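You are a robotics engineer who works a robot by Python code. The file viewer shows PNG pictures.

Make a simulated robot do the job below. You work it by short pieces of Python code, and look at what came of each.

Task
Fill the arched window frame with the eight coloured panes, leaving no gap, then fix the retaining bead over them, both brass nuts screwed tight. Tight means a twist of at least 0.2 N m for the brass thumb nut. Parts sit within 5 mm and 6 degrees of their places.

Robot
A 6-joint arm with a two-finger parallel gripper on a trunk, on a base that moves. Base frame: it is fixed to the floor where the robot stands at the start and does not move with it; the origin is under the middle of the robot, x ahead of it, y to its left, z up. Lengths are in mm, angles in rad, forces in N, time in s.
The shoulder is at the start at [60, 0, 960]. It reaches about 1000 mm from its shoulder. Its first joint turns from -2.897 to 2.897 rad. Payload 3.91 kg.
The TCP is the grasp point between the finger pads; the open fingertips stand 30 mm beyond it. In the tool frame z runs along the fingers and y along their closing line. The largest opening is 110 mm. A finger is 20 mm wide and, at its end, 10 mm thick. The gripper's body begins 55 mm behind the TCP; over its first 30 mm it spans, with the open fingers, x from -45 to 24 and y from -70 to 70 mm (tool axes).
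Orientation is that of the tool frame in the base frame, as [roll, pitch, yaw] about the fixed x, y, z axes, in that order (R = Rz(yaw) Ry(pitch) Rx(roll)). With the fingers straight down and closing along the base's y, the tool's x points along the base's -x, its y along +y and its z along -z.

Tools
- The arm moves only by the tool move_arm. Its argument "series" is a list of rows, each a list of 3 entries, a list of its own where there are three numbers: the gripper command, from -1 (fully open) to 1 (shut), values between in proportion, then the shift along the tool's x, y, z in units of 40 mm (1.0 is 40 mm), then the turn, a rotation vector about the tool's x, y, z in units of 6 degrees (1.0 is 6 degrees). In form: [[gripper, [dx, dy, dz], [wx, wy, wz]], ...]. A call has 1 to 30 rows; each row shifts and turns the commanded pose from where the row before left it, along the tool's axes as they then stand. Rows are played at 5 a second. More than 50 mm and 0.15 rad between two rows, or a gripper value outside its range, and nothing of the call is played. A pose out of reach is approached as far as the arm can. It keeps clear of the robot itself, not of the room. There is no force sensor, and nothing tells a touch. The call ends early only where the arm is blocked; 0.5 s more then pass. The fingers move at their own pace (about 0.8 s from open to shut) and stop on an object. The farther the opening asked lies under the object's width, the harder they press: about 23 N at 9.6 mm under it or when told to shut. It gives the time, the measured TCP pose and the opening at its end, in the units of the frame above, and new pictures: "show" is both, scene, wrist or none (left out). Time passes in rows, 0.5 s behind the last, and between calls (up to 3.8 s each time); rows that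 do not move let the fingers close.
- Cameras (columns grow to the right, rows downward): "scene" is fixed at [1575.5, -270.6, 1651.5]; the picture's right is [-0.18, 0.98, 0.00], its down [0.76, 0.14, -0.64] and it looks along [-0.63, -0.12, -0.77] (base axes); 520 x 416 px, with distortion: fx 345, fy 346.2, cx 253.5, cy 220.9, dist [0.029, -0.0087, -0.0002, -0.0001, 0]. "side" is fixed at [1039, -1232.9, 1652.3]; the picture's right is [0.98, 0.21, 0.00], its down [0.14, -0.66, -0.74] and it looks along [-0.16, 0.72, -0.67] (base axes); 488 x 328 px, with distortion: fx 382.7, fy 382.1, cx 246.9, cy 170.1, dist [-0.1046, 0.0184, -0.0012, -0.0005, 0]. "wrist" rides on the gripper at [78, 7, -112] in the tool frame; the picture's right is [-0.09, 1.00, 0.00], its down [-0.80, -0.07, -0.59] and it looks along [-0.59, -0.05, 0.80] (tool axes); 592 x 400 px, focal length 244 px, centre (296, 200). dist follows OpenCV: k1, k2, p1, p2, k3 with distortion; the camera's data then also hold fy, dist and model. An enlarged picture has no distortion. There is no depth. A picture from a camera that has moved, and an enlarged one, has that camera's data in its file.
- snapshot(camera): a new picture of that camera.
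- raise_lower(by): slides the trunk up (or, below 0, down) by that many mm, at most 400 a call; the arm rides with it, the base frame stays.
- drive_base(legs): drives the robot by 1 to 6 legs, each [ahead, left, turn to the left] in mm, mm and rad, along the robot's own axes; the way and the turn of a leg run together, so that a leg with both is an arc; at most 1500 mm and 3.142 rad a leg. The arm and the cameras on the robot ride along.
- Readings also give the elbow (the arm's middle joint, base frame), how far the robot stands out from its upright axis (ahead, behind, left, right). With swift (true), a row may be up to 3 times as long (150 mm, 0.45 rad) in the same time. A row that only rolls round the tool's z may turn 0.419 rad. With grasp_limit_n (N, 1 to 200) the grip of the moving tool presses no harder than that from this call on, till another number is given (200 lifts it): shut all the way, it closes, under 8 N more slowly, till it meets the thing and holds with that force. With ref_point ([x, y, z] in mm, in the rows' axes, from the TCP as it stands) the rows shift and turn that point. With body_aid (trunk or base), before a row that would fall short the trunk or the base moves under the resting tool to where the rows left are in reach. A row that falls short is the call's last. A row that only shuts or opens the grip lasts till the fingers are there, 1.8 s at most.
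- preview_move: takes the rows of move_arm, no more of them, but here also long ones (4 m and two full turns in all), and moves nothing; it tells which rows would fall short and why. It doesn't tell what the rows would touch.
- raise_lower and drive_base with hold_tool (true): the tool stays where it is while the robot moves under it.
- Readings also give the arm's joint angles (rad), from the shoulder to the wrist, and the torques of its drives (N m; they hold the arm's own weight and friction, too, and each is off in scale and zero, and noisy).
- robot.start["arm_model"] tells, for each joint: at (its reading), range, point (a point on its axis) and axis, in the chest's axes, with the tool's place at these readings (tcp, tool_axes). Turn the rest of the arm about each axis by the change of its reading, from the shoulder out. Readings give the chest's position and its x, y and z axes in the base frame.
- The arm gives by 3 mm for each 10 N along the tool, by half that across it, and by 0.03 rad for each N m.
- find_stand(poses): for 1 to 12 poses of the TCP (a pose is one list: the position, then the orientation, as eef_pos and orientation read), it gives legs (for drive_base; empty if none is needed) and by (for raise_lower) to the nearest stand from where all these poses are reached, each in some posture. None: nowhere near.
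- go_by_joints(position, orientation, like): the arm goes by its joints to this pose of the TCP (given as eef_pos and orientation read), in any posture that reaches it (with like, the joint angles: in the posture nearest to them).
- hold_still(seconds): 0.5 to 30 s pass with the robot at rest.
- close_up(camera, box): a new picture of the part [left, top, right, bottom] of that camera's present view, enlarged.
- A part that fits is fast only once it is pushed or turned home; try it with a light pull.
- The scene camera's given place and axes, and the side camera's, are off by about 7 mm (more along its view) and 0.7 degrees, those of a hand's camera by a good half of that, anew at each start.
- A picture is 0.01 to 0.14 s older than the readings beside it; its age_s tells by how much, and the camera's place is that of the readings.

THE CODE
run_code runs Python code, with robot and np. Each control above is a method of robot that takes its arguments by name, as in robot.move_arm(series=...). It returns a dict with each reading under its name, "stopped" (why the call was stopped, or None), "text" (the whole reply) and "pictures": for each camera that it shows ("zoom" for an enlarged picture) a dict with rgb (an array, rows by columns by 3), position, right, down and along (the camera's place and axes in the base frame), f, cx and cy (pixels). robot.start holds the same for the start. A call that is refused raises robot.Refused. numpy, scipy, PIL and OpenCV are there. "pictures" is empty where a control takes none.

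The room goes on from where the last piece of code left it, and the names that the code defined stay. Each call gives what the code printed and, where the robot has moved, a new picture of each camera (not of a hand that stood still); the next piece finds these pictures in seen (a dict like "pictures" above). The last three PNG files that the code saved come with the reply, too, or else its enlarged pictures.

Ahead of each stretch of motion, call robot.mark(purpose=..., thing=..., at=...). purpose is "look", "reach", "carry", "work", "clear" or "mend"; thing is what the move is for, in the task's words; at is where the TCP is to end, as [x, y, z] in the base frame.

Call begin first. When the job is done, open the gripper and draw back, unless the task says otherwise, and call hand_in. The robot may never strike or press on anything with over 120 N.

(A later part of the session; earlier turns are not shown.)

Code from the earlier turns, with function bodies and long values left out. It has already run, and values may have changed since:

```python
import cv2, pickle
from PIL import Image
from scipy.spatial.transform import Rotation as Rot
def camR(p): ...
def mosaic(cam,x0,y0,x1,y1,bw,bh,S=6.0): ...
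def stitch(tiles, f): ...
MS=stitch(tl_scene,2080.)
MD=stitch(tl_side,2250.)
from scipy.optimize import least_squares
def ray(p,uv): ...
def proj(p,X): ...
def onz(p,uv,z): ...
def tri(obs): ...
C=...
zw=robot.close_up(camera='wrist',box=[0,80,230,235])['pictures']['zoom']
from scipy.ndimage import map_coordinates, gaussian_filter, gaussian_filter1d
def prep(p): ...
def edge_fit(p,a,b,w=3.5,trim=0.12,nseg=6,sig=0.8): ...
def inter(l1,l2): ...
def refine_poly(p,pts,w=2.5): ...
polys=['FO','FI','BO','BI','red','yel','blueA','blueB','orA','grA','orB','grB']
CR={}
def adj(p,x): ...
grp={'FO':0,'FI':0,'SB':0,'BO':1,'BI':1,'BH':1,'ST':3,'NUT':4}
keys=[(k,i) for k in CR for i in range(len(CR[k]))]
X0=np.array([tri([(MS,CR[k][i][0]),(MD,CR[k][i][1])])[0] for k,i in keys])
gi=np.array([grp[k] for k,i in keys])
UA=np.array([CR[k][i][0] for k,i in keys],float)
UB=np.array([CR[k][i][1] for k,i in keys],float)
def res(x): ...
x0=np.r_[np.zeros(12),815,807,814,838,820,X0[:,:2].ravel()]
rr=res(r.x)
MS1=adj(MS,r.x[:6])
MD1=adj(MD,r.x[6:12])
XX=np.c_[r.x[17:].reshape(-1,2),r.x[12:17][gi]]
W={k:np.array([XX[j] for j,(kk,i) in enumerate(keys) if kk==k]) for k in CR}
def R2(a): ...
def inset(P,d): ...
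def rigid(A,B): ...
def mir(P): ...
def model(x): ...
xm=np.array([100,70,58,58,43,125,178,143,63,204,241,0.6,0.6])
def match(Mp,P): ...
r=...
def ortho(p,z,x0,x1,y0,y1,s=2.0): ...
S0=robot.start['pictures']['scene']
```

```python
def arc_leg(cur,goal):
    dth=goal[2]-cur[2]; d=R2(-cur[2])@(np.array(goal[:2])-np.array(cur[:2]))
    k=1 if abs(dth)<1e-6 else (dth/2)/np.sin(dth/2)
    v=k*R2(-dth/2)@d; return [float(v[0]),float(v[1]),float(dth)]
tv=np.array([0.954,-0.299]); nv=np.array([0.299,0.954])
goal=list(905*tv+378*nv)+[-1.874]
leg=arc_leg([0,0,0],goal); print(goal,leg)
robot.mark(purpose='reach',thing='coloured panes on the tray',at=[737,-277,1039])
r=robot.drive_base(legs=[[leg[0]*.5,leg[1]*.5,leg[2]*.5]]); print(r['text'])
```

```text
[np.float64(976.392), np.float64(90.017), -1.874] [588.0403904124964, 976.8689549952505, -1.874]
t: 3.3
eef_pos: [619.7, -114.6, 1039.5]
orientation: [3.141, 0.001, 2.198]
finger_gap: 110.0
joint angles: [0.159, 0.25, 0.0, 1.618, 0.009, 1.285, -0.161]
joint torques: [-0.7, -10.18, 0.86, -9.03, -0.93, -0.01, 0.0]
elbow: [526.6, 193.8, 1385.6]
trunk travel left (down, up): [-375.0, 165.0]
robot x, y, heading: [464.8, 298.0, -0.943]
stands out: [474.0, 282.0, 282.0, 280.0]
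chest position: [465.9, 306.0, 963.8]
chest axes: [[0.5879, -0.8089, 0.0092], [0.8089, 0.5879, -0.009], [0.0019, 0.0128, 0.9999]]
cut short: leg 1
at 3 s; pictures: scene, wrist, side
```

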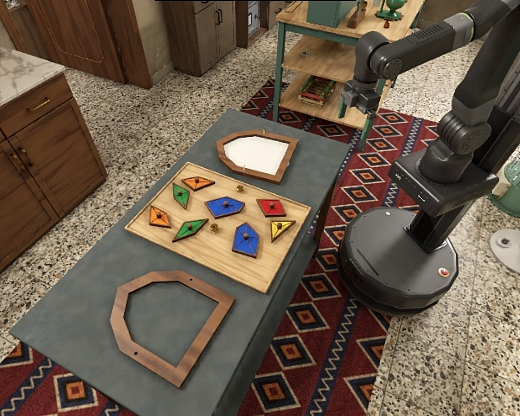

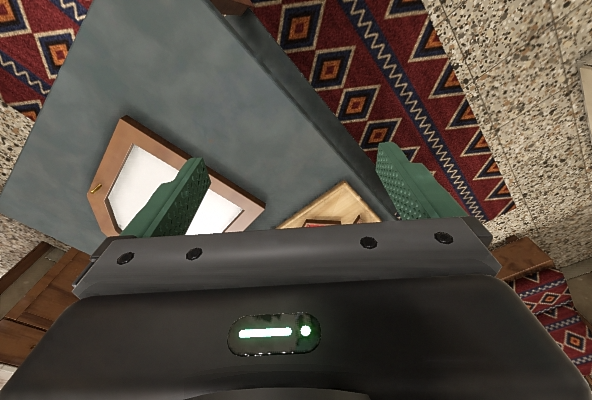

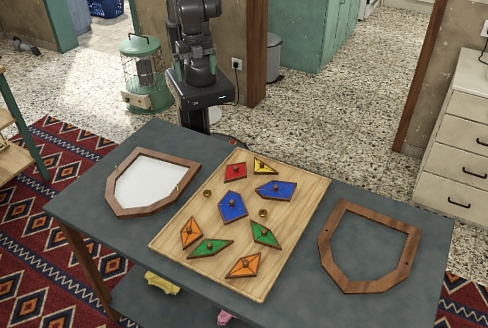

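```python
last=r; print(r['stopped'])
def Rof(o): return Rot.from_euler('xyz',o).as_matrix()
def fixc(z):
    z=dict(z); z['cx']=z['cx']-0.5; z['cy']=z['cy']-0.5; return z
VIEWS=[]
def wshot(box=(0,0,592,240),S=4.0,name=None,keep=True):
    bw,bh=int(round(592/S)),int(round(400/S)); x0,y0,x1,y1=box
    x0=max(0,x0);y0=max(0,y0);x1=min(592,x1);y1=min(400,y1)
    nx=max(1,int(np.ceil((x1-x0-bw)/(bw*0.9)))+1); ny=max(1,int(np.ceil((y1-y0-bh)/(bh*0.9)))+1)
    xs=np.linspace(x0,x1-bw,nx) if nx>1 else [np.clip((x0+x1-bw)/2,0,592-bw)]
    ys=np.linspace(y0,y1-bh,ny) if ny>1 else [np.clip((y0+y1-bh)/2,0,400-bh)]
    T=[fixc(robot.close_up(camera='wrist',box=[int(x),int(y),int(x)+bw,int(y)+bh])['pictures']['zoom']) for y in ys for x in xs]
    V=stitch(T,243.6*S); V['tcp']=np.array(last['eef_pos'],float); V['Rt']=Rof(last['orientation']); V['name']=name; V['gap']=last['finger_gap']
    if keep: VIEWS.append(V)
    return V
def show(*imgs):
    for i,im in enumerate(imgs): Image.fromarray(im).save(f'v{i}.png')
V=wshot((60,90,400,245),4,'mid')
print(V['position'],V['tcp'],V['Rt'].T@(V['position']-V['tcp']),camR(V)@V['Rt'])
show(V['rgb'])
for uv in [(442,125),(368,416)]:
    p=onz(S0,uv,0); print('rug',p.round(),p[:2]@tv,p[:2]@nv)
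print(arc_leg(r['robot x, y, heading'],goal))
```

```text
None
[ 578.   -46.1 1151.3] [ 619.7 -114.6 1039.5] [  79.8236965     6.50447328 -111.87604437] [[-8.59961513e-02  9.96295463e-01 -1.14397739e-04]
 [-8.00456796e-01 -6.91605224e-02 -5.95387051e-01]
 [-5.93189329e-01 -5.11094244e-02  8.03439013e-01]]
rug [-1033.   787.     0.] -1220.9022891904788 441.90720485029965
rug [1197.  152.    0.] 1096.7958045683556 502.55634099868576
[298.5824280087319, 488.7221708392678, -0.9310000000000002]
at 3 s; pictures: v0.png
```

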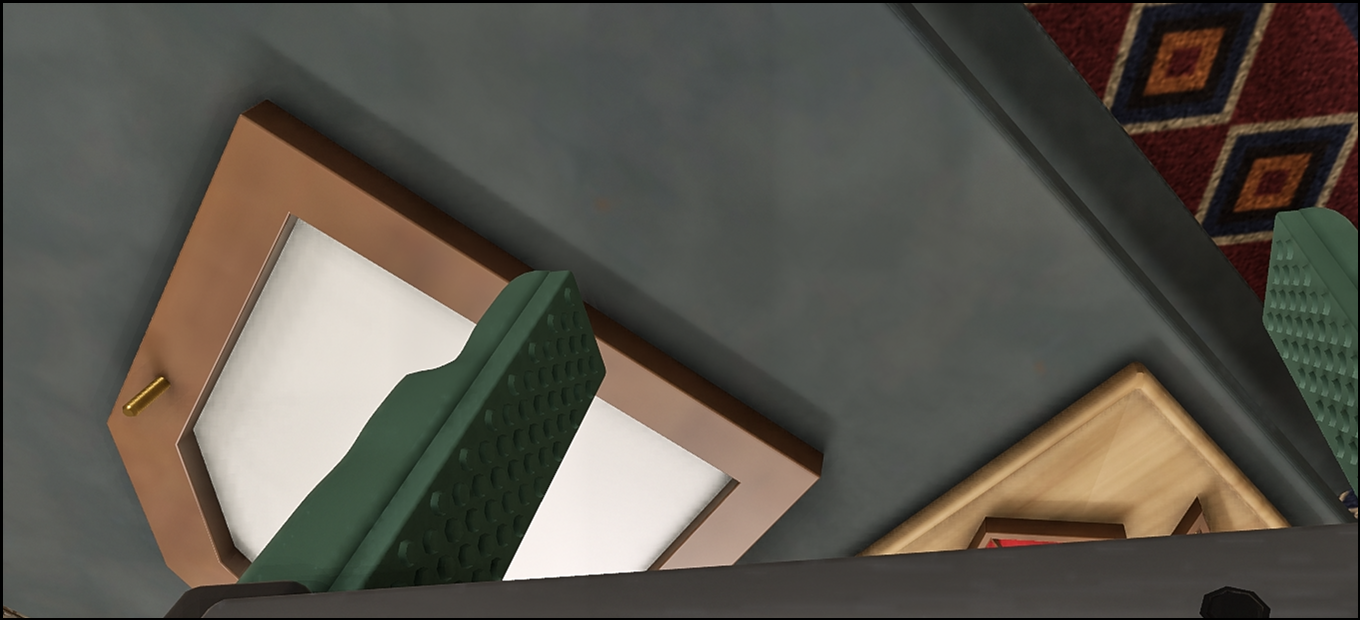

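```python
r=last=robot.drive_base(legs=[arc_leg(r['robot x, y, heading'],goal)]); print(r['text'])
```

```text
t: 7.1
eef_pos: [751.8, -282.9, 1040.3]
orientation: [-3.141, 0.001, 1.287]
finger_gap: 110.0
joint angles: [0.133, 0.227, 0.0, 1.637, 0.0, 1.281, -0.133]
joint torques: [-0.25, -9.84, 0.86, -9.12, -0.84, 0.11, -0.05]
elbow: [943.5, -15.7, 1389.7]
trunk travel left (down, up): [-375.0, 165.0]
robot x, y, heading: [978.4, 90.5, -1.857]
stands out: [471.0, 281.0, 280.0, 280.0]
chest position: [981.7, 93.0, 964.5]
chest axes: [[-0.2807, -0.9598, 0.0047], [0.9598, -0.2807, -0.0007], [0.002, 0.0043, 1.0]]
at 7 s; pictures: scene, wrist, side
```

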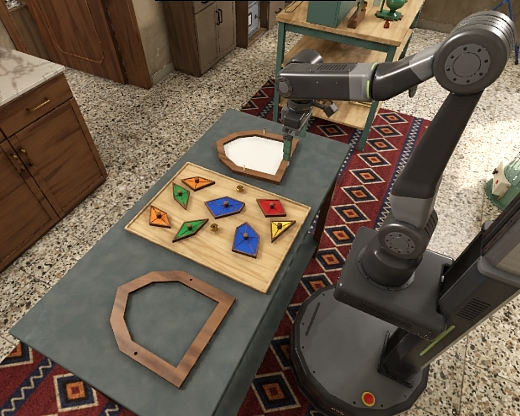

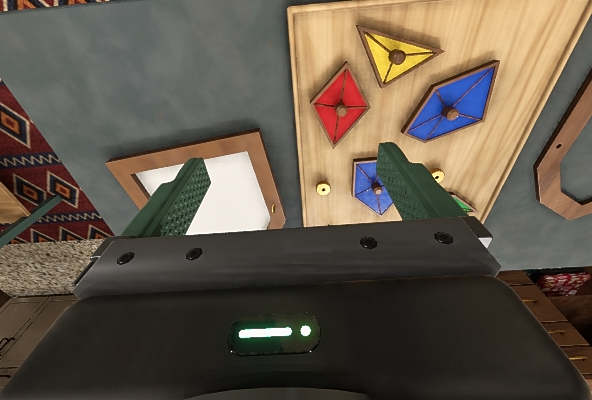

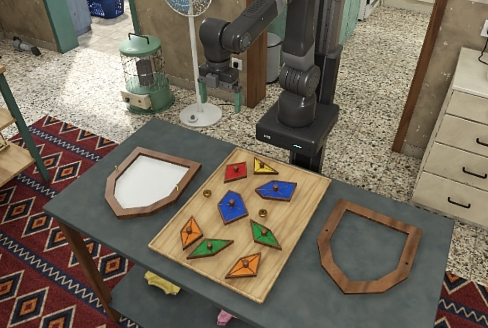

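```python
sn=robot.snapshot(camera='wrist'); print(sn['text']); print({a:b for a,b in sn['pictures']['wrist'].items() if a!='rgb'})
V=wshot((90,0,592,240),4,'stand')
print(V['position'],V['tcp'],V['Rt'].T@(V['position']-V['tcp']),camR(V)@V['Rt'])
def overlay(V,polys,col=(0,255,255),img=None,closed=True):
    im=(V['rgb'] if img is None else img).copy()
    for P in polys:
        uv=proj(V,P)
        if np.abs(uv).max()<2e4: cv2.polylines(im,[np.round(uv*16).astype(np.int32)],closed,col,1,cv2.LINE_AA,4)
    return im
show(overlay(V,[W[k] for k in polys]))
```

```text
taken
{'position': array([ 781.6, -208.2, 1152.3]), 'right': array([ 0.9315, -0.3636, -0.0022]), 'down': array([-0.2906, -0.7483,  0.5963]), 'along': array([-0.2185, -0.5548, -0.8028]), 'f': 243.6, 'cx': 296.0, 'cy': 200.0, 'age_s': 0.048}
[ 781.6 -208.2 1152.3] [ 751.8 -282.9 1040.3] [  79.94397705    7.62539651 -112.08453891] [[-0.08821765  0.99609971  0.00173726]
 [-0.80035554 -0.06984346 -0.59544345]
 [-0.59299971 -0.05391905  0.80339534]]
at 7 s; pictures: none, as the robot has not moved
```

```python
NI=[0]
def show(*imgs):
    for im in imgs:
        NI[0]+=1; Image.fromarray(im).save(f'img{NI[0]:03d}.png')
show(overlay(V,[W[k] for k in polys]))
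```

```text
at 7 s; pictures: none, as the robot has not moved
```

View /workdir/runs/start0/img001.png

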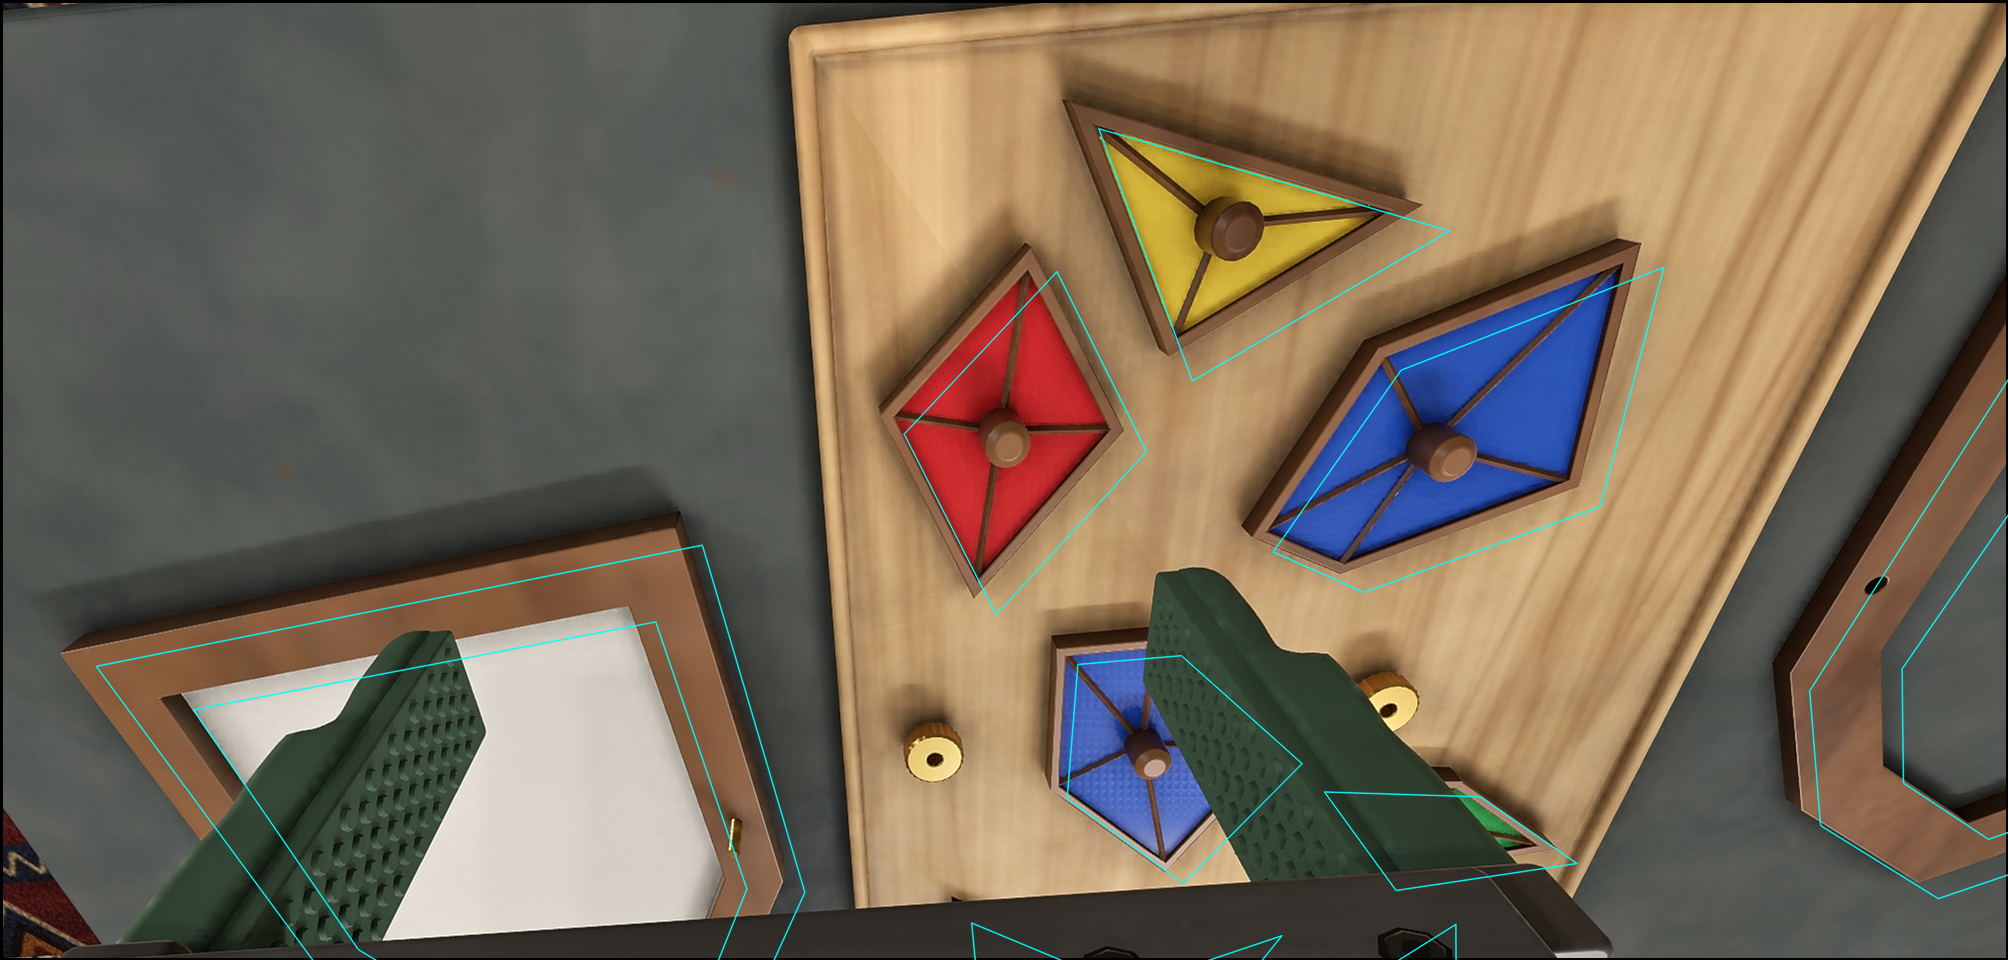

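```python
VM,VS=VIEWS[0],VIEWS[1]
V0=fixc(zw)
obs={'stand':(VS,{('red',0):(975,596),('red',1):(880,413),('red',2):(1029,245),('red',3):(1123,429),
 ('yel',0):(1171,354),('yel',1):(1067,99),('yel',2):(1421,205),
 ('blueB',0):(1252,537),('blueB',1):(1381,347),('blueB',2):(1640,243),('blueB',3):(1579,486),('blueB',4):(1343,573),
 ('blueA',0):(1166,867),('blueA',2):(1056,649),('FO',0):(62,654),('FO',1):(680,529),('FO',2):(783,881),
 ('FI',0):(161,698),('FI',1):(631,607),('FI',2):(725,875),('NUT',0):(934.5,759.5),('NUT',1):(1388,709.5),('BH',0):(1876.5,584)}),
 'mid':(VM,{('FO',0):(241,115),('FO',1):(821,477),('FO',6):(107,423),('FI',0):(289,212),('FI',1):(739,483),('FI',6):(176,444),('ST',0):(129,409),('SB',0):(163,382)}),
 'start':(V0,{('FO',0):(455,57),('FO',6):(102,29),('FI',0):(415,103),('FI',6):(141,82),('FI',5):(60,140),('FI',4):(55,232),('FI',3):(165,316),('FI',2):(281,362),('ST',0):(160,72),('SB',0):(192,61)})}
kidx={k:i for i,k in enumerate(keys)}
RCT=camR(robot.start['pictures']['wrist'])@Rof(robot.start['orientation'])  # tool->cam nominal
PCT=np.array([78.3,6.7,-111.7])
def handeye(p,he,dn=None):
    R=camR(p); Rt=R.T@RCT   # tool axes in base
    q=dict(p); pos=np.array(p['position'],float)+Rt@he[:3]
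    Rn=RCT@Rot.from_rotvec(he[3:6]).as_matrix().T@Rt.T
    if dn is not None:
        pos=pos+dn[:3]; Rn=Rn@Rot.from_rotvec(dn[3:6]).as_matrix().T
    q['position']=pos; q['right'],q['down'],q['along']=Rn; return q
def toolcam(p,he):
    q=dict(p); q['position']=PCT+he[:3]; q['right'],q['down'],q['along']=RCT@Rot.from_rotvec(he[3:6]).as_matrix().T; return q
tips=np.array([(452,632),(485,733),(1158,574),(1144,680)],float)
def res2(x):
    A=adj(MS,x[:6]);B=adj(MD,x[6:12]); z=x[12:17]; he=x[17:23]; dn=x[23:41].reshape(3,6); X=np.c_[x[41:].reshape(-1,2),z[gi]]
    out=[(proj(A,X)-UA).ravel()/0.8,(proj(B,X)-UB).ravel()/0.8,x[:3]/6,x[3:6]/0.009,x[6:9]/6,x[9:12]/0.009,he[:3]/3,he[3:]/0.005,(dn[:,:3]/0.7).ravel(),(dn[:,3:]/0.002).ravel()]
    for j,(n,(p,o)) in enumerate(obs.items()):
        q=handeye(p,he,dn[j]); out.append((proj(q,X[[kidx[k] for k in o]])-np.array(list(o.values()))).ravel()/1.2)
    return np.concatenate(out)
x0=np.r_[np.zeros(12),802,794,802,824,807,np.zeros(24),XX[:,:2].ravel()]
rb=least_squares(res2,x0,loss='soft_l1',x_scale='jac'); np.set_printoptions(suppress=True,linewidth=160)
print(rb.x[:12].round(4),'\nz',rb.x[12:17].round(1),'\nhe',rb.x[17:23].round(4),'\n',rb.x[23:41].reshape(3,6).round(4),rb.cost)
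print(res2(rb.x)[-82:].round(1))
HE=rb.x[17:23].copy()
tc=toolcam(VS,HE); print([onz(tc,t,30).round(1) for t in tips])
tc=toolcam(VS,HE*0); print([onz(tc,t,30).round(1) for t in tips])
MS1=adj(MS,rb.x[:6]);MD1=adj(MD,rb.x[6:12]); XX=np.c_[rb.x[41:].reshape(-1,2),rb.x[12:17][gi]]
W={k:np.array([XX[j] for j,(kk,i) in enumerate(keys) if kk==k]) for k in CR}
print(W['FO'].round(1),np.linalg.norm(W['FO'][0]-W['FO'][1]),np.linalg.norm(W['FI'][0]-W['FI'][1]),np.linalg.norm(W['BH'][0]-W['BH'][1]))
show(cv2.resize(VS['rgb'][60:620,860:1680],None,fx=2,fy=2,interpolation=cv2.INTER_CUBIC))
```

```text
[-3.3337  5.6173  6.4712  0.0114 -0.0007 -0.0088 -0.1196 -5.0734 -1.2762 -0.0012  0.0058 -0.0022] 
z [798.8 790.4 798.3 821.  803.8] 
he [-4.7329 -0.4396  0.829  -0.0075 -0.0023 -0.0028] 
 [[-0.2176 -0.1205 -0.2634 -0.0003 -0.0003 -0.0015]
 [ 0.1723  0.2866  0.1267  0.     -0.0001  0.0002]
 [ 0.0823 -0.1531  0.0794  0.0001 -0.0001  0.0019]] 88.45112762975712
[-0.8  0.8 -0.9  0.1  0.5  0.6 -0.1  0.7 -1.1  2.1  1.6  0.3  2.2 -0.  -0.1 -1.6 -1.8 -0.2  0.1 -0.5 -0.2 -0.1  0.1  0.2 -0.1  1.7  0.2 -0.8  0.3 -0.6 -2.6
 -1.   1.  -0.2  0.  -0.3 -0.4 -0.3  0.6  2.1  0.2 -0.6  0.5 -0.2 -0.3 -0.2 -0.3 -1.  -0.   0.4 -0.2 -0.   0.8  0.2  0.2 -0.4 -0.1  0.2 -0.1  1.1  0.1 -0.3
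 -1.   0.6 -0.6  0.  -0.1 -0.   0.3 -0.1  0.2 -1.1  0.3  0.2  1.3  0.8  0.2  0.5  0.4 -0.  -0.9 -0.8]
[array([  8. , -57.6,  30. ]), array([-11.1, -58. ,  30. ]), array([ 7.8, 53.4, 30. ]), array([-10.9,  53.2,  30. ])]
[array([ 12.7, -59. ,  30. ]), array([ -6.5, -59.4,  30. ]), array([12.6, 52.7, 30. ]), array([-6.1, 52.5, 30. ])]
[[ 427.2 -276.9  798.8]
 [ 681.2 -320.2  798.8]
 [ 651.  -496.5  798.8]
 [ 594.3 -563.1  798.8]
 [ 503.8 -598.   798.8]
 [ 429.3 -535.2  798.8]
 [ 397.3 -453.5  798.8]] 257.7042014325528 204.2043175666152 232.5818691809012
at 7 s; pictures: img002.png
```

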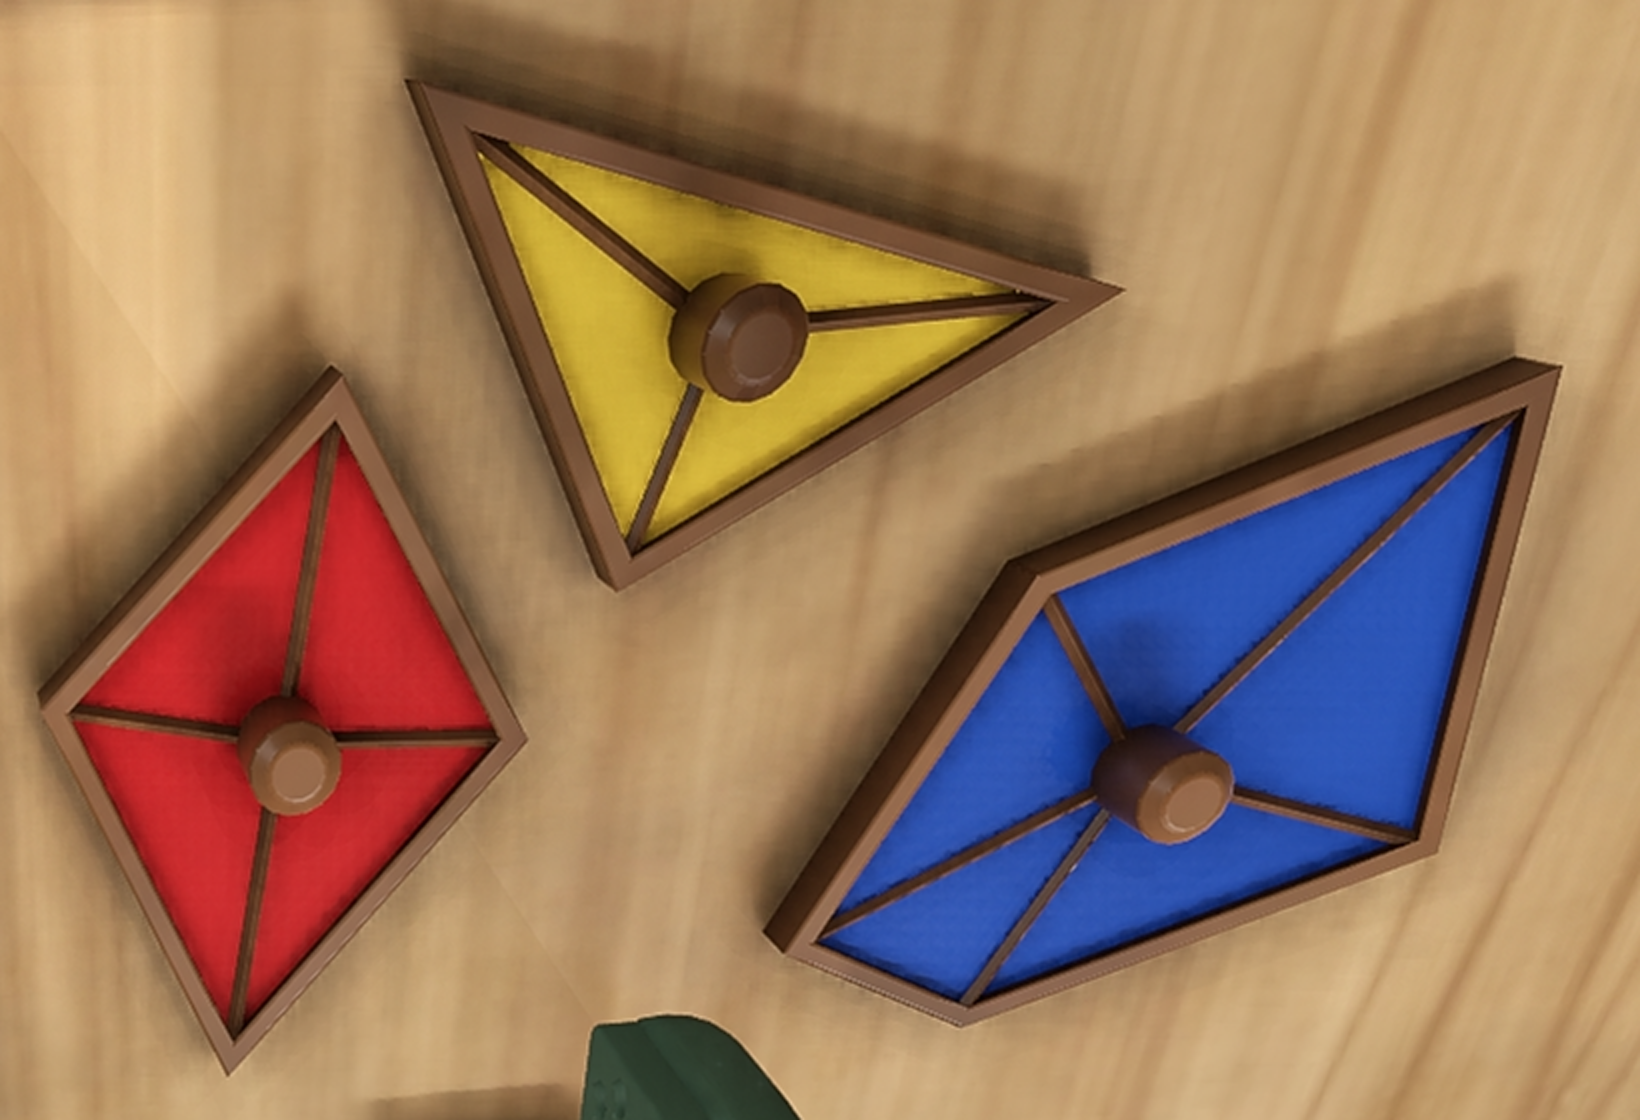

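```python
import time
def inset(P,d):
    P=np.asarray(P,float); e=np.roll(P,-1,0)-P; e/=np.linalg.norm(e,axis=1)[:,None]
    s=np.sign((P[:,0]*np.roll(P[:,1],-1)-P[:,1]*np.roll(P[:,0],-1)).sum())
    n=s*np.c_[-e[:,1],e[:,0]]; m=np.roll(n,1,0)
    return P+d*(n+m)/(1+(n*m).sum(1))[:,None]
SP=dict(zip('w h1 b ya rx ry rt hs ax ay H'.split(),np.array([99.89,69.41,58.33,58.66,43.08,124.74,178.43,141.27,62.78,203.06,239.87])*1.008))
SP.update(d=0.2,df=1.5,rw=4.0,gd=2.5,pt=9.,fo=28.5,fd=9.5,ft=14.,bi=3.7,bo=28.5,bt=6.)
def nominal(s):
    w,h1,b,ya,rx,ry,rt,hs,ax,ay,H=[s[k] for k in 'w h1 b ya rx ry rt hs ax ay H'.split()]
    N={'Y':[(b,0),(-b,0),(0,ya)],'R':[(0,ya),(-rx,ry),(0,rt),(rx,ry)],'B+':[(w,0),(b,0),(0,ya),(rx,ry),(w,h1)],'G+':[(w,h1),(rx,ry),(ax,ay),(w,hs)],'O+':[(rx,ry),(0,rt),(0,H),(ax,ay)]}
    for k in 'BGO': N[k+'-']=mir(N[k+'+'])
    N['F']=[(w,0),(-w,0),(-w,hs),(-ax,ay),(0,H),(ax,ay),(w,hs)]
    return {k:np.array(v,float) for k,v in N.items()}
PANES=['Y','R','B+','B-','G+','G-','O+','O-']
def rings(s,k,N=None):
    # list of (polygon, ztop, zbot, solid_inside) in the part's own frame, z=0 on its top face
    N=N or nominal(s)
    if k=='F': return [(inset(N['F'],-s['fo']),0,-s['ft'],True),(inset(N['F'],-s['df']),0,-s['fd'],False)]
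    if k=='BD': return [(inset(N['F'],-s['bo']),0,-s['bt'],True),(inset(N['F'],s['bi']),0,-s['bt'],False)]
    return [(inset(N[k],s['d']),0,-s['pt'],True),(inset(N[k],s['d']+s['rw']),0,-s['gd'],False)]
def place(pose,P,z=0.):
    # pose: x,y,z,yaw[,tilt rx,ry about the own-frame point c]
    P=np.atleast_2d(P); Q=np.c_[P[:,:2]@R2(pose[3]).T+pose[:2],np.full(len(P),pose[2])+z]
    return Q
POSE={}
NAME={'red':'R','yel':'Y','grA':'G+','grB':'G-','blueA':'B+','blueB':'B-','orA':'O-','orB':'O+'}
for k,m in NAME.items():
    c,s,th,t=match(rings(SP,m)[0][0],W[k][:,:2]); POSE[m]=np.r_[t,W[k][0,2],th]
for k,m in (('FO','F'),('BO','BD')):
    c,s,th,t=match(rings(SP,m)[0][0],W[k][:,:2]); POSE[m]=np.r_[t,W[k][0,2],th]
POSE0={k:v.copy() for k,v in POSE.items()}
KNOB={}
kn={'R':((1062,502),(866,201)),'Y':((1108,624),(1019,179)),'B+':((785,495),(842,400)),'B-':((905,688),(1100,312)),'O-':((609,348),(589,563)),'G+':((505,428),(709,653)),'O+':((377,561),(924,760)),'G-':((565,631),(1032,573))}
for m,(a,b) in kn.items():
    X,e=tri([(MS1,a),(MD1,b)]); KNOB[m]=R2(-POSE[m][3])@(X[:2]-POSE[m][:2]); N=nominal(SP)[m]
    mm=cv2.moments(N.astype(np.float32)); print(m,X.round(1),np.round(e,2),KNOB[m].round(1),'centroid',round(mm['m10']/mm['m00'],1),round(mm['m01']/mm['m00'],1))
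for m,uv in (('Y',(1237,230)),('R',(1009,447)),('B-',(1454,459)),('B+',(1154.5,768))):
    X,e=tri([(MS1,kn[m][0]),(MD1,kn[m][1]),(handeye(VS,HE,rb.x[23:29]),uv)]); print(m,X.round(1),np.round(e,2),(R2(-POSE[m][3])@(X[:2]-POSE[m][:2])).round(1))
def grip_mask(V,he,uv):
    # True where the gripper hides the scene
    if 'gap' not in V: return np.zeros(len(uv),bool)
    tc=toolcam(V,he); b=(uv-[V['cx'],V['cy']])/V['f']*243.6+[296,200]
    m=(b[:,1]>235-(b[:,0]-110)*(19/360.))&(b[:,0]>70)&(b[:,0]<505)|(b[:,1]>270)
    g=V['gap']/2
    for s in (1,-1):
        pts=[(x,s*y,z) for x,y,z in [(11,g-1.5,31.5),(-12,g-1.5,31.5),(11,g+11,31.5),(-12,g+11,31.5),(12,g+18,8),(-12,g+18,8),(14,g+22,-55),(-14,g+22,-55),(14,g-2,-55),(-14,g-2,-55)]]
        hull=cv2.convexHull(proj(tc,pts).astype(np.float32))
        m|=np.array([cv2.pointPolygonTest(hull,(float(u),float(v)),True)>-3 for u,v in uv])
    return m
def edges_of(s,k,pose,campos,N=None):
    out=[]
    for ri,(P,zt,zb,solid) in enumerate(rings(s,k,N)):
        Q=place(pose,P); n=len(P); sg=np.sign(cv2.contourArea(P.astype(np.float32),True))
        for i in range(n):
            a,b=Q[i],Q[(i+1)%n]; t=(b-a)[:2]; nin=sg*np.array([-t[1],t[0]])/np.linalg.norm(t)
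            side=(campos[:2]-a[:2])@nin/(campos[2]-a[2])*(-1 if solid else 1)  # >0: wall seen
            out.append((ri,i,0,side))
            if side>0: out.append((ri,i,1,side))
    return out
def seg3(rg,pose,ri,i,lv):
    P,zt,zb,_=rg[ri]; return place(pose,P[[i,(i+1)%len(P)]],zb if lv else zt)
def measure(V,cam,s,k,pose,he,w=4.,step=6.,use=None,occl=None):
    img=V.setdefault('gf',V['rgb'].astype(np.float32)); H_,W_=img.shape[:2]; rg=rings(s,k); out=[]
    for ri,i,lv,side in edges_of(s,k,pose,np.array(cam['position'])):
        if use is not None and not use(ri,lv,side): continue
        A,B=seg3(rg,pose,ri,i,lv)
        if min((np.array([A,B])-cam['position'])@np.array(cam['along']))<20: continue
        L=np.linalg.norm(B-A); mg=5. if k in PANES else 4.
        n=max(2,int((L-2*mg)/step)); us=np.linspace(mg/L,1-mg/L,n+1)
        U=proj(cam,A+us[:,None]*(B-A)); mid=(U[1:]+U[:-1])/2
        hid=grip_mask(V,he,U); t=U[-1]-U[0]; t/=np.linalg.norm(t); nn=np.array([-t[1],t[0]])
        ww=w
        if side>0:
            O=proj(cam,seg3(rg,pose,ri,i,1-lv)); sep=abs((O.mean(0)-U[[0,-1]].mean(0))@nn)
            if sep<3.5:
                if lv==0 or sep<1.0 and False: continue
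        o=np.arange(-ww-3,ww+3.01,0.5)
        for j in range(n):
            if hid[j] or hid[j+1]: continue
            if occl is not None and occl(A+(us[j]+us[j+1])/2*(B-A),k): continue
            m=max(3,int(np.linalg.norm(U[j+1]-U[j])/1.5)); Pp=U[j]+np.linspace(0,1,m)[:,None]*(U[j+1]-U[j])
            G=(Pp[:,None]+o[None,:,None]*nn).astype(np.float32)
            if G[...,0].min()<5 or G[...,1].min()<5 or G[...,0].max()>W_-6 or G[...,1].max()>H_-6: continue
            pr=cv2.remap(img,G[...,0],G[...,1],cv2.INTER_LINEAR).mean(0)
            D=np.linalg.norm(gaussian_filter1d(pr,1.6,axis=0,order=1),axis=1)*2
            Dw=D*np.exp(-o**2/(2*(ww*0.9)**2)); ok=(np.abs(o)<=ww)&(D>=np.roll(D,1))&(D>=np.roll(D,-1))
            if not ok.any(): continue
            q=np.argmax(Dw*ok)
            if D[q]<3.5: continue
            den=D[q-1]-2*D[q]+D[q+1]; dq=0.5*(D[q-1]-D[q+1])/den if den<0 else 0
            uv=mid[j]+(o[q]+0.5*dq)*nn
            out.append((ri,i,lv,uv[0],uv[1],min(1,D[q]/14)))
    return np.array(out).reshape(-1,6)
def eres(cam,Rc,rg,pose,ob):
    # pixel distance of the measured points from the projected model edges
    out=np.zeros(len(ob)); rays=np.c_[(ob[:,3]-cam['cx'])/cam['f'],(ob[:,4]-cam['cy'])/cam['f'],np.ones(len(ob))]
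    for ri in (0,1):
        m=ob[:,0]==ri
        if not m.any(): continue
        P,zt,zb,_=rg[ri]; Q=place(pose,P); i=ob[m,1].astype(int); dz=np.where(ob[m,2]>0,zb,zt)[:,None]*[0,0,1]
        a=(Q[i]+dz-cam['position'])@Rc.T; b=(Q[(i+1)%len(P)]+dz-cam['position'])@Rc.T
        l=np.cross(a,b); out[m]=(l*rays[m]).sum(1)/np.hypot(l[:,0],l[:,1])*cam['f']
    return out
def draw(V,cam,s,poses,obs=None,img=None):
    im=(V['rgb'] if img is None else img).copy()
    for k,pose in poses.items():
        rg=rings(s,k)
        for ri,i,lv,side in edges_of(s,k,pose,np.array(cam['position'])):
            S=seg3(rg,pose,ri,i,lv)
            if min((S-cam['position'])@np.array(cam['along']))<20: continue
            uv=proj(cam,S); cv2.line(im,tuple(np.round(uv[0]*16).astype(int).tolist()),tuple(np.round(uv[1]*16).astype(int).tolist()),(0,255,255) if lv==0 else (255,0,255),1,cv2.LINE_AA,4)
    if obs:
        for k,ob in obs.items():
            for o in ob: cv2.circle(im,(int(o[3]*16),int(o[4]*16)),24,(255,255,255),-1,cv2.LINE_AA,4)
    return im
V0['gap']=110.
cam=handeye(VS,HE,rb.x[23:29]); t0=time.time()
ob={k:measure(VS,cam,SP,k,POSE[k],HE) for k in POSE}; print(time.time()-t0,{k:len(v) for k,v in ob.items()})
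show(draw(VS,cam,SP,POSE,ob)[:,:1990])
```

```text
R [ 803.6 -330.9  813.9] [0.3 0.3] [  1.  122.2] centroid -0.0 121.6
Y [ 883.9 -295.1  813.4] [0.2 0.2] [ 0.2 20.2] centroid -0.0 19.7
B+ [ 826.5 -481.2  813.8] [0.17 0.17] [60.5 51.3] centroid 57.4 56.0
B- [ 944.9 -391.4  813.6] [0.38 0.38] [-60.8  50.7] centroid -57.4 56.0
O- [ 733.6 -608.   814.4] [0.76 0.76] [-27.2 187.5] centroid -28.8 188.1
G+ [ 805.  -647.4  813.7] [0.57 0.57] [ 76.6 136.4] centroid 75.3 135.3
O+ [ 913.  -683.6  814.1] [0.29 0.29] [ 27.  188.5] centroid 28.8 188.1
G- [ 940.8 -571.6  813.9] [0.02 0.02] [-77.7 135.5] centroid -75.3 135.3
Y [ 883.9 -294.6  813.1] [0.56 0.23 0.58] [ 0.5 19.8]
R [ 803.5 -331.1  813.9] [0.28 0.4  0.33] [  0.9 122. ]
B- [ 944.9 -391.3  813.5] [0.4  0.37 0.14] [-60.8  50.8]
B+ [ 826.6 -481.8  814.6] [0.84 0.3  0.88] [60.3 51.8]
0.15130233764648438 {'R': 85, 'Y': 85, 'G+': 0, 'G-': 0, 'B+': 72, 'B-': 132, 'O-': 0, 'O+': 0, 'F': 167, 'BD': 83}
at 7 s; pictures: img003.png
```

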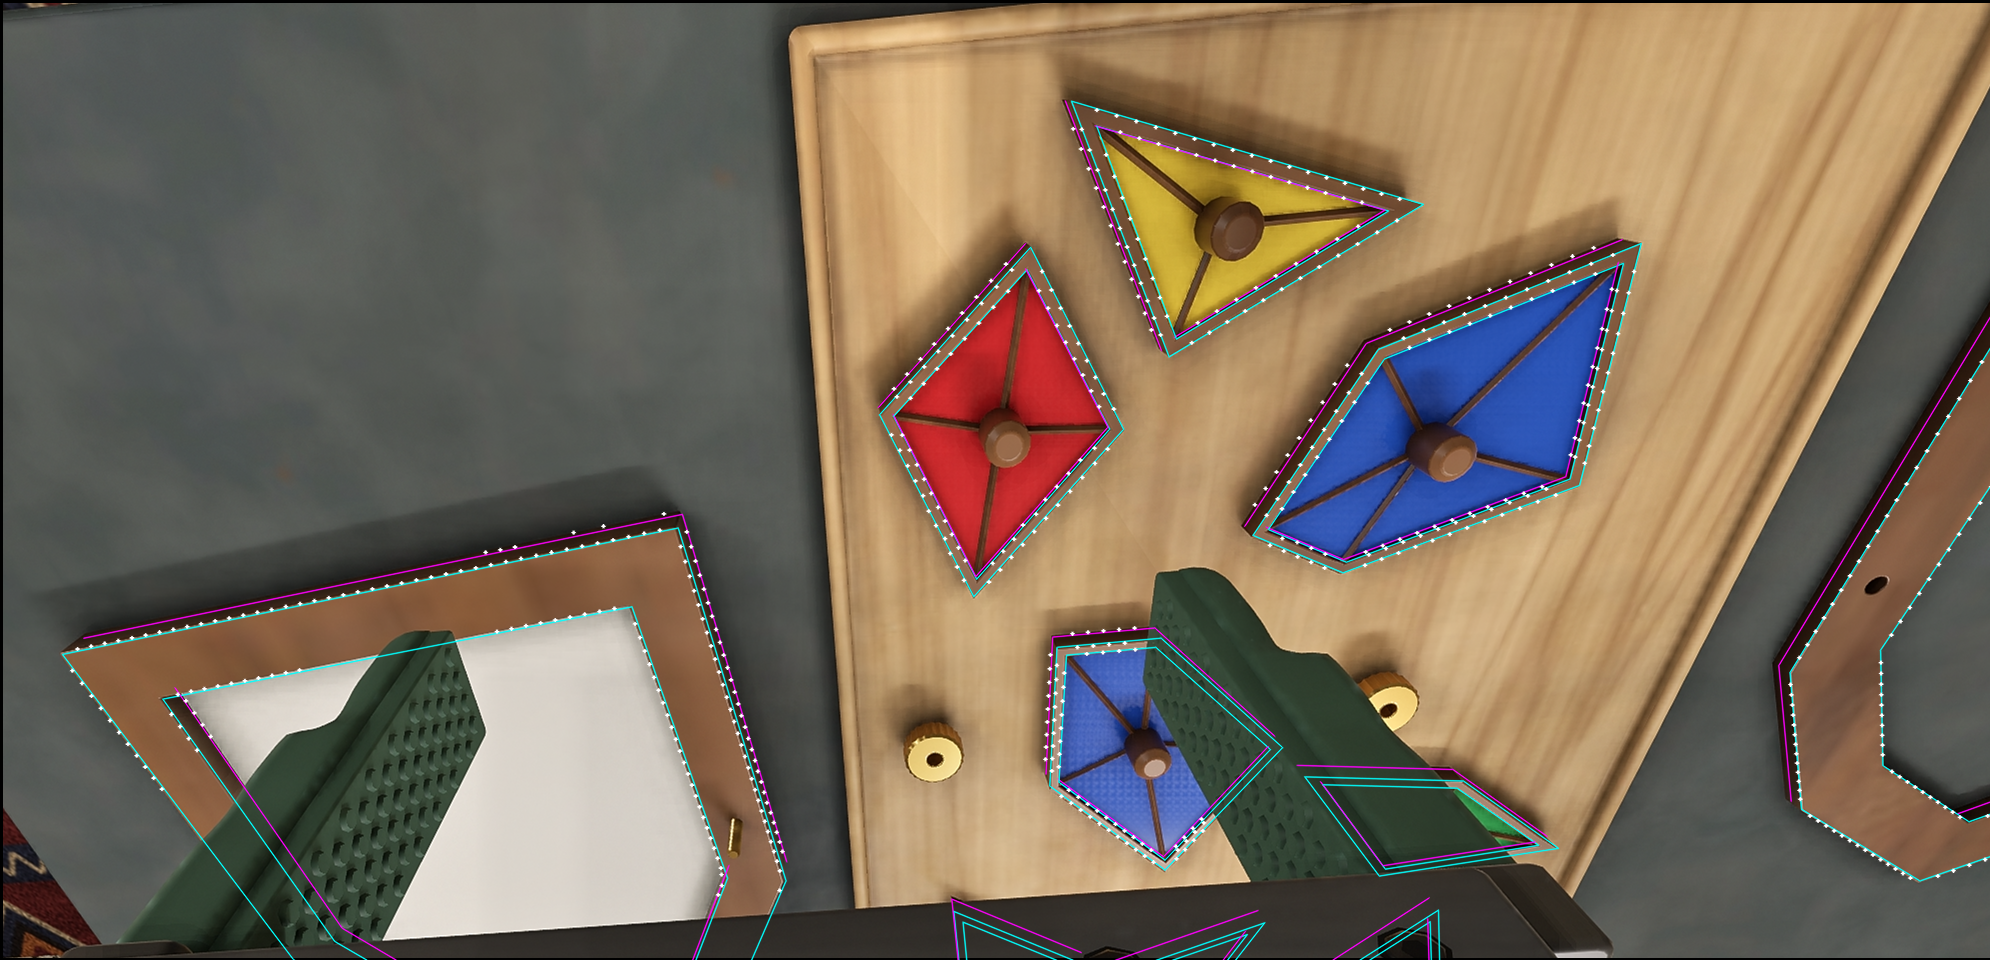

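```python
SK=list(SP.keys())
ST={k:dict(key=k,pose=POSE[k].copy(),zg={'F':'F','BD':'BD'}.get(k,'tray')) for k in POSE}   # object states
ZG={'F':POSE['F'][2],'BD':POSE['BD'][2],'tray':POSE['R'][2]}
for V_,dn,kind in ((MS,rb.x[:6],'fix'),(MD,rb.x[6:12],'fix'),(VS,rb.x[23:29],'wrist'),(VM,rb.x[29:35],'wrist'),(V0,rb.x[35:41],'wrist')):
    V_['dn']=dn.copy(); V_['kind']=kind; V_['states']=list(POSE); V_['sig']=(6,0.009) if kind=='fix' else (0.7,0.002)
MS['name']='scene';MD['name']='side';V0['name']='start'
BAV=[MS,MD,V0,VM,VS]
def camof(V,he=None,dn=None):
    he=HE if he is None else he; dn=V['dn'] if dn is None else dn
    p={k:V[k] for k in ('position','right','down','along','f','cx','cy')}
    return adj(p,dn) if V['kind']=='fix' else handeye(p,he,dn)
def spose(sid):
    p=ST[sid]['pose'].copy()
    if ST[sid]['zg']: p[2]=ZG[ST[sid]['zg']]
    return p
def remeasure(V,w=3.):
    cam=camof(V); V['ob']={s:measure(V,cam,SP,ST[s]['key'],spose(s),HE,w=w,occl=V.get('occl'),use=V.get('use')) for s in V['states']}
def tipres(he):
    tc=toolcam(VS,he); P=np.array([onz(tc,t,30) for t in tips])
    return np.r_[P[:,0].mean()/0.7,P[:,1].mean()/0.25,((P[2,1]+P[3,1]-P[0,1]-P[1,1])/2-110.3)/0.6]
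def BA(views,free_shape=True,free_he=True,free_states=None,iters=6,verbose=True,free_z=True,sig=0.7):
    global HE
    idx={};n=0
    def add(k,m):
        nonlocal n; idx[k]=np.arange(n,n+m); n+=m
    if free_shape: add('S',len(SK))
    if free_he: add('HE',6)
    for i,V in enumerate(views): add(('V',i),6)
    sids=sorted({s for V in views for s in V['ob'] if len(V['ob'][s])>5 and (free_states is None or s in free_states)})
    for s in sids:
        add(('P',s),3)
        zg=ST[s]['zg']
        if zg is None: add(('Z',s),1)
        elif free_z and ('Z',zg) not in idx: add(('Z',zg),1)
    for it in range(iters):
        Hh=np.eye(n)*1e-6; g=np.zeros(n); stats=[]
        keysn={ST[s]['key'] for V in views for s in V['ob']}
        RG={k:rings(SP,k) for k in keysn}
        if free_shape:
            RGd=[]
            for a in SK:
                s2=dict(SP); s2[a]+=0.01; N=nominal(s2); RGd.append({k:rings(s2,k,N) for k in keysn})
        for i,V in enumerate(views):
            cam=camof(V); Rc=camR(cam); eps=np.array([.01]*3+[1e-5]*3)
            cd=[camof(V,dn=V['dn']+np.eye(6)[j]*eps[j]) for j in range(6)]; cd=[(c,camR(c)) for c in cd]
            useh=free_he and V['kind']=='wrist'
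            if useh: ch=[camof(V,he=HE+np.eye(6)[j]*eps[j]) for j in range(6)]; ch=[(c,camR(c)) for c in ch]
            allr=[]
            for s,ob in V['ob'].items():
                if len(ob)<=5: continue
                k=ST[s]['key']; pose=spose(s); r0=eres(cam,Rc,RG[k],pose,ob); J=[];I=[]
                for j in range(6): J.append((eres(*cd[j],RG[k],pose,ob)-r0)/eps[j])
                I+=list(idx[('V',i)])
                if useh:
                    for j in range(6): J.append((eres(*ch[j],RG[k],pose,ob)-r0)/eps[j])
                    I+=list(idx['HE'])
                if ('P',s) in idx:
                    for j,e in ((0,.01),(1,.01),(3,1e-4)): J.append((eres(cam,Rc,RG[k],pose+np.eye(4)[j]*e,ob)-r0)/e)
                    I+=list(idx[('P',s)])
                zk=('Z',ST[s]['zg'] or s)
                if zk in idx: J.append((eres(cam,Rc,RG[k],pose+np.eye(4)[2]*.01,ob)-r0)/.01); I+=list(idx[zk])
                if free_shape:
                    for j in range(len(SK)): J.append((eres(cam,Rc,RGd[j][k],pose,ob)-r0)/.01)
                    I+=list(idx['S'])
                J=np.array(J).T; c=1.0*V.get('rs',1)*(3 if it<2 else 1)
                wgt=ob[:,5]*np.where(ob[:,2]>0,np.where((ob[:,0]==0)|(k=='BD'),0.1,0.6),1)/(1+(r0/c)**2)/sig**2*0.15
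                Hh[np.ix_(I,I)]+=J.T@(J*wgt[:,None]); g[I]+=J.T@(wgt*r0); allr.append(r0)
            stats.append(np.median(np.abs(np.concatenate(allr))) if allr else 0)
            pw=1/np.repeat(V['sig'],3)**2; I=idx[('V',i)]; Hh[I,I]+=pw; g[I]+=pw*V['dn']
        if free_he:
            I=idx['HE']; pw=1/np.repeat((3,0.005),3)**2; Hh[I,I]+=pw; g[I]+=pw*HE
            r0=tipres(HE); J=np.array([(tipres(HE+np.eye(6)[j]*eps[j])-r0)/eps[j] for j in range(6)]).T; Hh[np.ix_(I,I)]+=J.T@J; g[I]+=J.T@r0
        if free_shape: I=idx['S']; Hh[I,I]+=0.05
        dx=-np.linalg.solve(Hh,g)
        if free_shape:
            for a,v in zip(SK,dx[idx['S']]): SP[a]+=v
        if free_he: HE=HE+dx[idx['HE']]
        for i,V in enumerate(views): V['dn']=V['dn']+dx[idx[('V',i)]]
        for k,I in idx.items():
            if k[0]=='P': ST[k[1]]['pose'][[0,1,3]]+=dx[I]
            if k[0]=='Z':
                if k[1] in ZG and (k[1] not in ST or ST[k[1]]['zg']): ZG[k[1]]+=dx[I][0]
                else: ST[k[1]]['pose'][2]+=dx[I][0]
    sd=np.sqrt(np.diag(np.linalg.inv(Hh)))
    if verbose:
        print('median px',np.round(stats,2))
        if free_shape: print({a:round(float(SP[a]),2) for a in SK})
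        if free_he: print('HE',HE.round(4),'sd',sd[idx['HE']].round(4))
        print('Z',{k:round(float(v),2) for k,v in ZG.items()})
    return {k:sd[I] for k,I in idx.items()}
t0=time.time()
for w in (4,3,2.5):
    for V_ in BAV: remeasure(V_,w)
    sd=BA(BAV)
print(time.time()-t0, sd['S'].round(2), sd[('Z','F')])
for V_ in BAV: print(V_['name'],V_['dn'].round(4))
print(tipres(HE))
```

```text
median px [0.2  0.19 0.2  0.34 0.26]
{'w': 101.95, 'h1': 71.57, 'b': 59.7, 'ya': 59.67, 'rx': 43.9, 'ry': 127.58, 'rt': 182.57, 'hs': 144.65, 'ax': 63.93, 'ay': 207.61, 'H': 245.55, 'd': 0.51, 'df': 0.55, 'rw': 3.84, 'gd': 2.59, 'pt': 11.58, 'fo': 27.43, 'fd': 11.84, 'ft': 17.37, 'bi': 5.1, 'bo': 27.41, 'bt': 0.11}
HE [-3.9821  1.6562  1.975  -0.0077 -0.0023 -0.0026] sd [0.6933 0.3837 0.6998 0.0013 0.0016 0.0025]
Z {'F': 796.09, 'BD': 788.09, 'tray': 796.12}
median px [0.18 0.18 0.22 0.28 0.22]
{'w': 101.99, 'h1': 71.66, 'b': 59.74, 'ya': 59.69, 'rx': 43.96, 'ry': 127.59, 'rt': 182.63, 'hs': 144.76, 'ax': 63.95, 'ay': 207.76, 'H': 245.69, 'd': 0.53, 'df': 0.49, 'rw': 3.83, 'gd': 2.61, 'pt': 11.58, 'fo': 27.36, 'fd': 11.87, 'ft': 17.43, 'bi': 5.15, 'bo': 27.36, 'bt': 0.02}
HE [-3.933   1.6574  1.9846 -0.0077 -0.0025 -0.0027] sd [0.6985 0.3841 0.7    0.0013 0.0017 0.0025]
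Z {'F': 796.16, 'BD': 788.22, 'tray': 796.24}
median px [0.17 0.18 0.21 0.28 0.22]
{'w': 102.0, 'h1': 71.67, 'b': 59.76, 'ya': 59.68, 'rx': 43.97, 'ry': 127.61, 'rt': 182.6, 'hs': 144.75, 'ax': 63.96, 'ay': 207.75, 'H': 245.7, 'd': 0.53, 'df': 0.49, 'rw': 3.83, 'gd': 2.66, 'pt': 11.58, 'fo': 27.36, 'fd': 11.86, 'ft': 17.43, 'bi': 5.16, 'bo': 27.36, 'bt': 0.02}
HE [-3.9233  1.6595  1.9851 -0.0076 -0.0025 -0.0026] sd [0.6984 0.384  0.7    0.0013 0.0017 0.0025]
Z {'F': 796.18, 'BD': 788.24, 'tray': 796.26}
5.452196836471558 [0.45 0.38 0.4  0.3  0.24 0.49 0.78 0.65 0.35 0.87 1.02 0.13 0.4  0.06 0.17 0.33 0.41 0.19 0.46 0.41 0.42 0.42] [1.15268841]
scene [ 1.8021  3.847   5.7245  0.0126  0.0005 -0.0101]
side [ 3.7611 -7.0976 -0.1698 -0.0022  0.0067 -0.0016]
start [ 0.353  -0.3121  0.0832 -0.     -0.0011  0.0012]
mid [ 0.1983  0.3527  0.1949 -0.0002  0.0004 -0.0004]
stand [-0.6271  0.0037 -0.3537  0.0002 -0.001  -0.0008]
[-0.20371391 -0.32466703 -0.1298401 ]
at 7 s; pictures: none, as the robot has not moved
```

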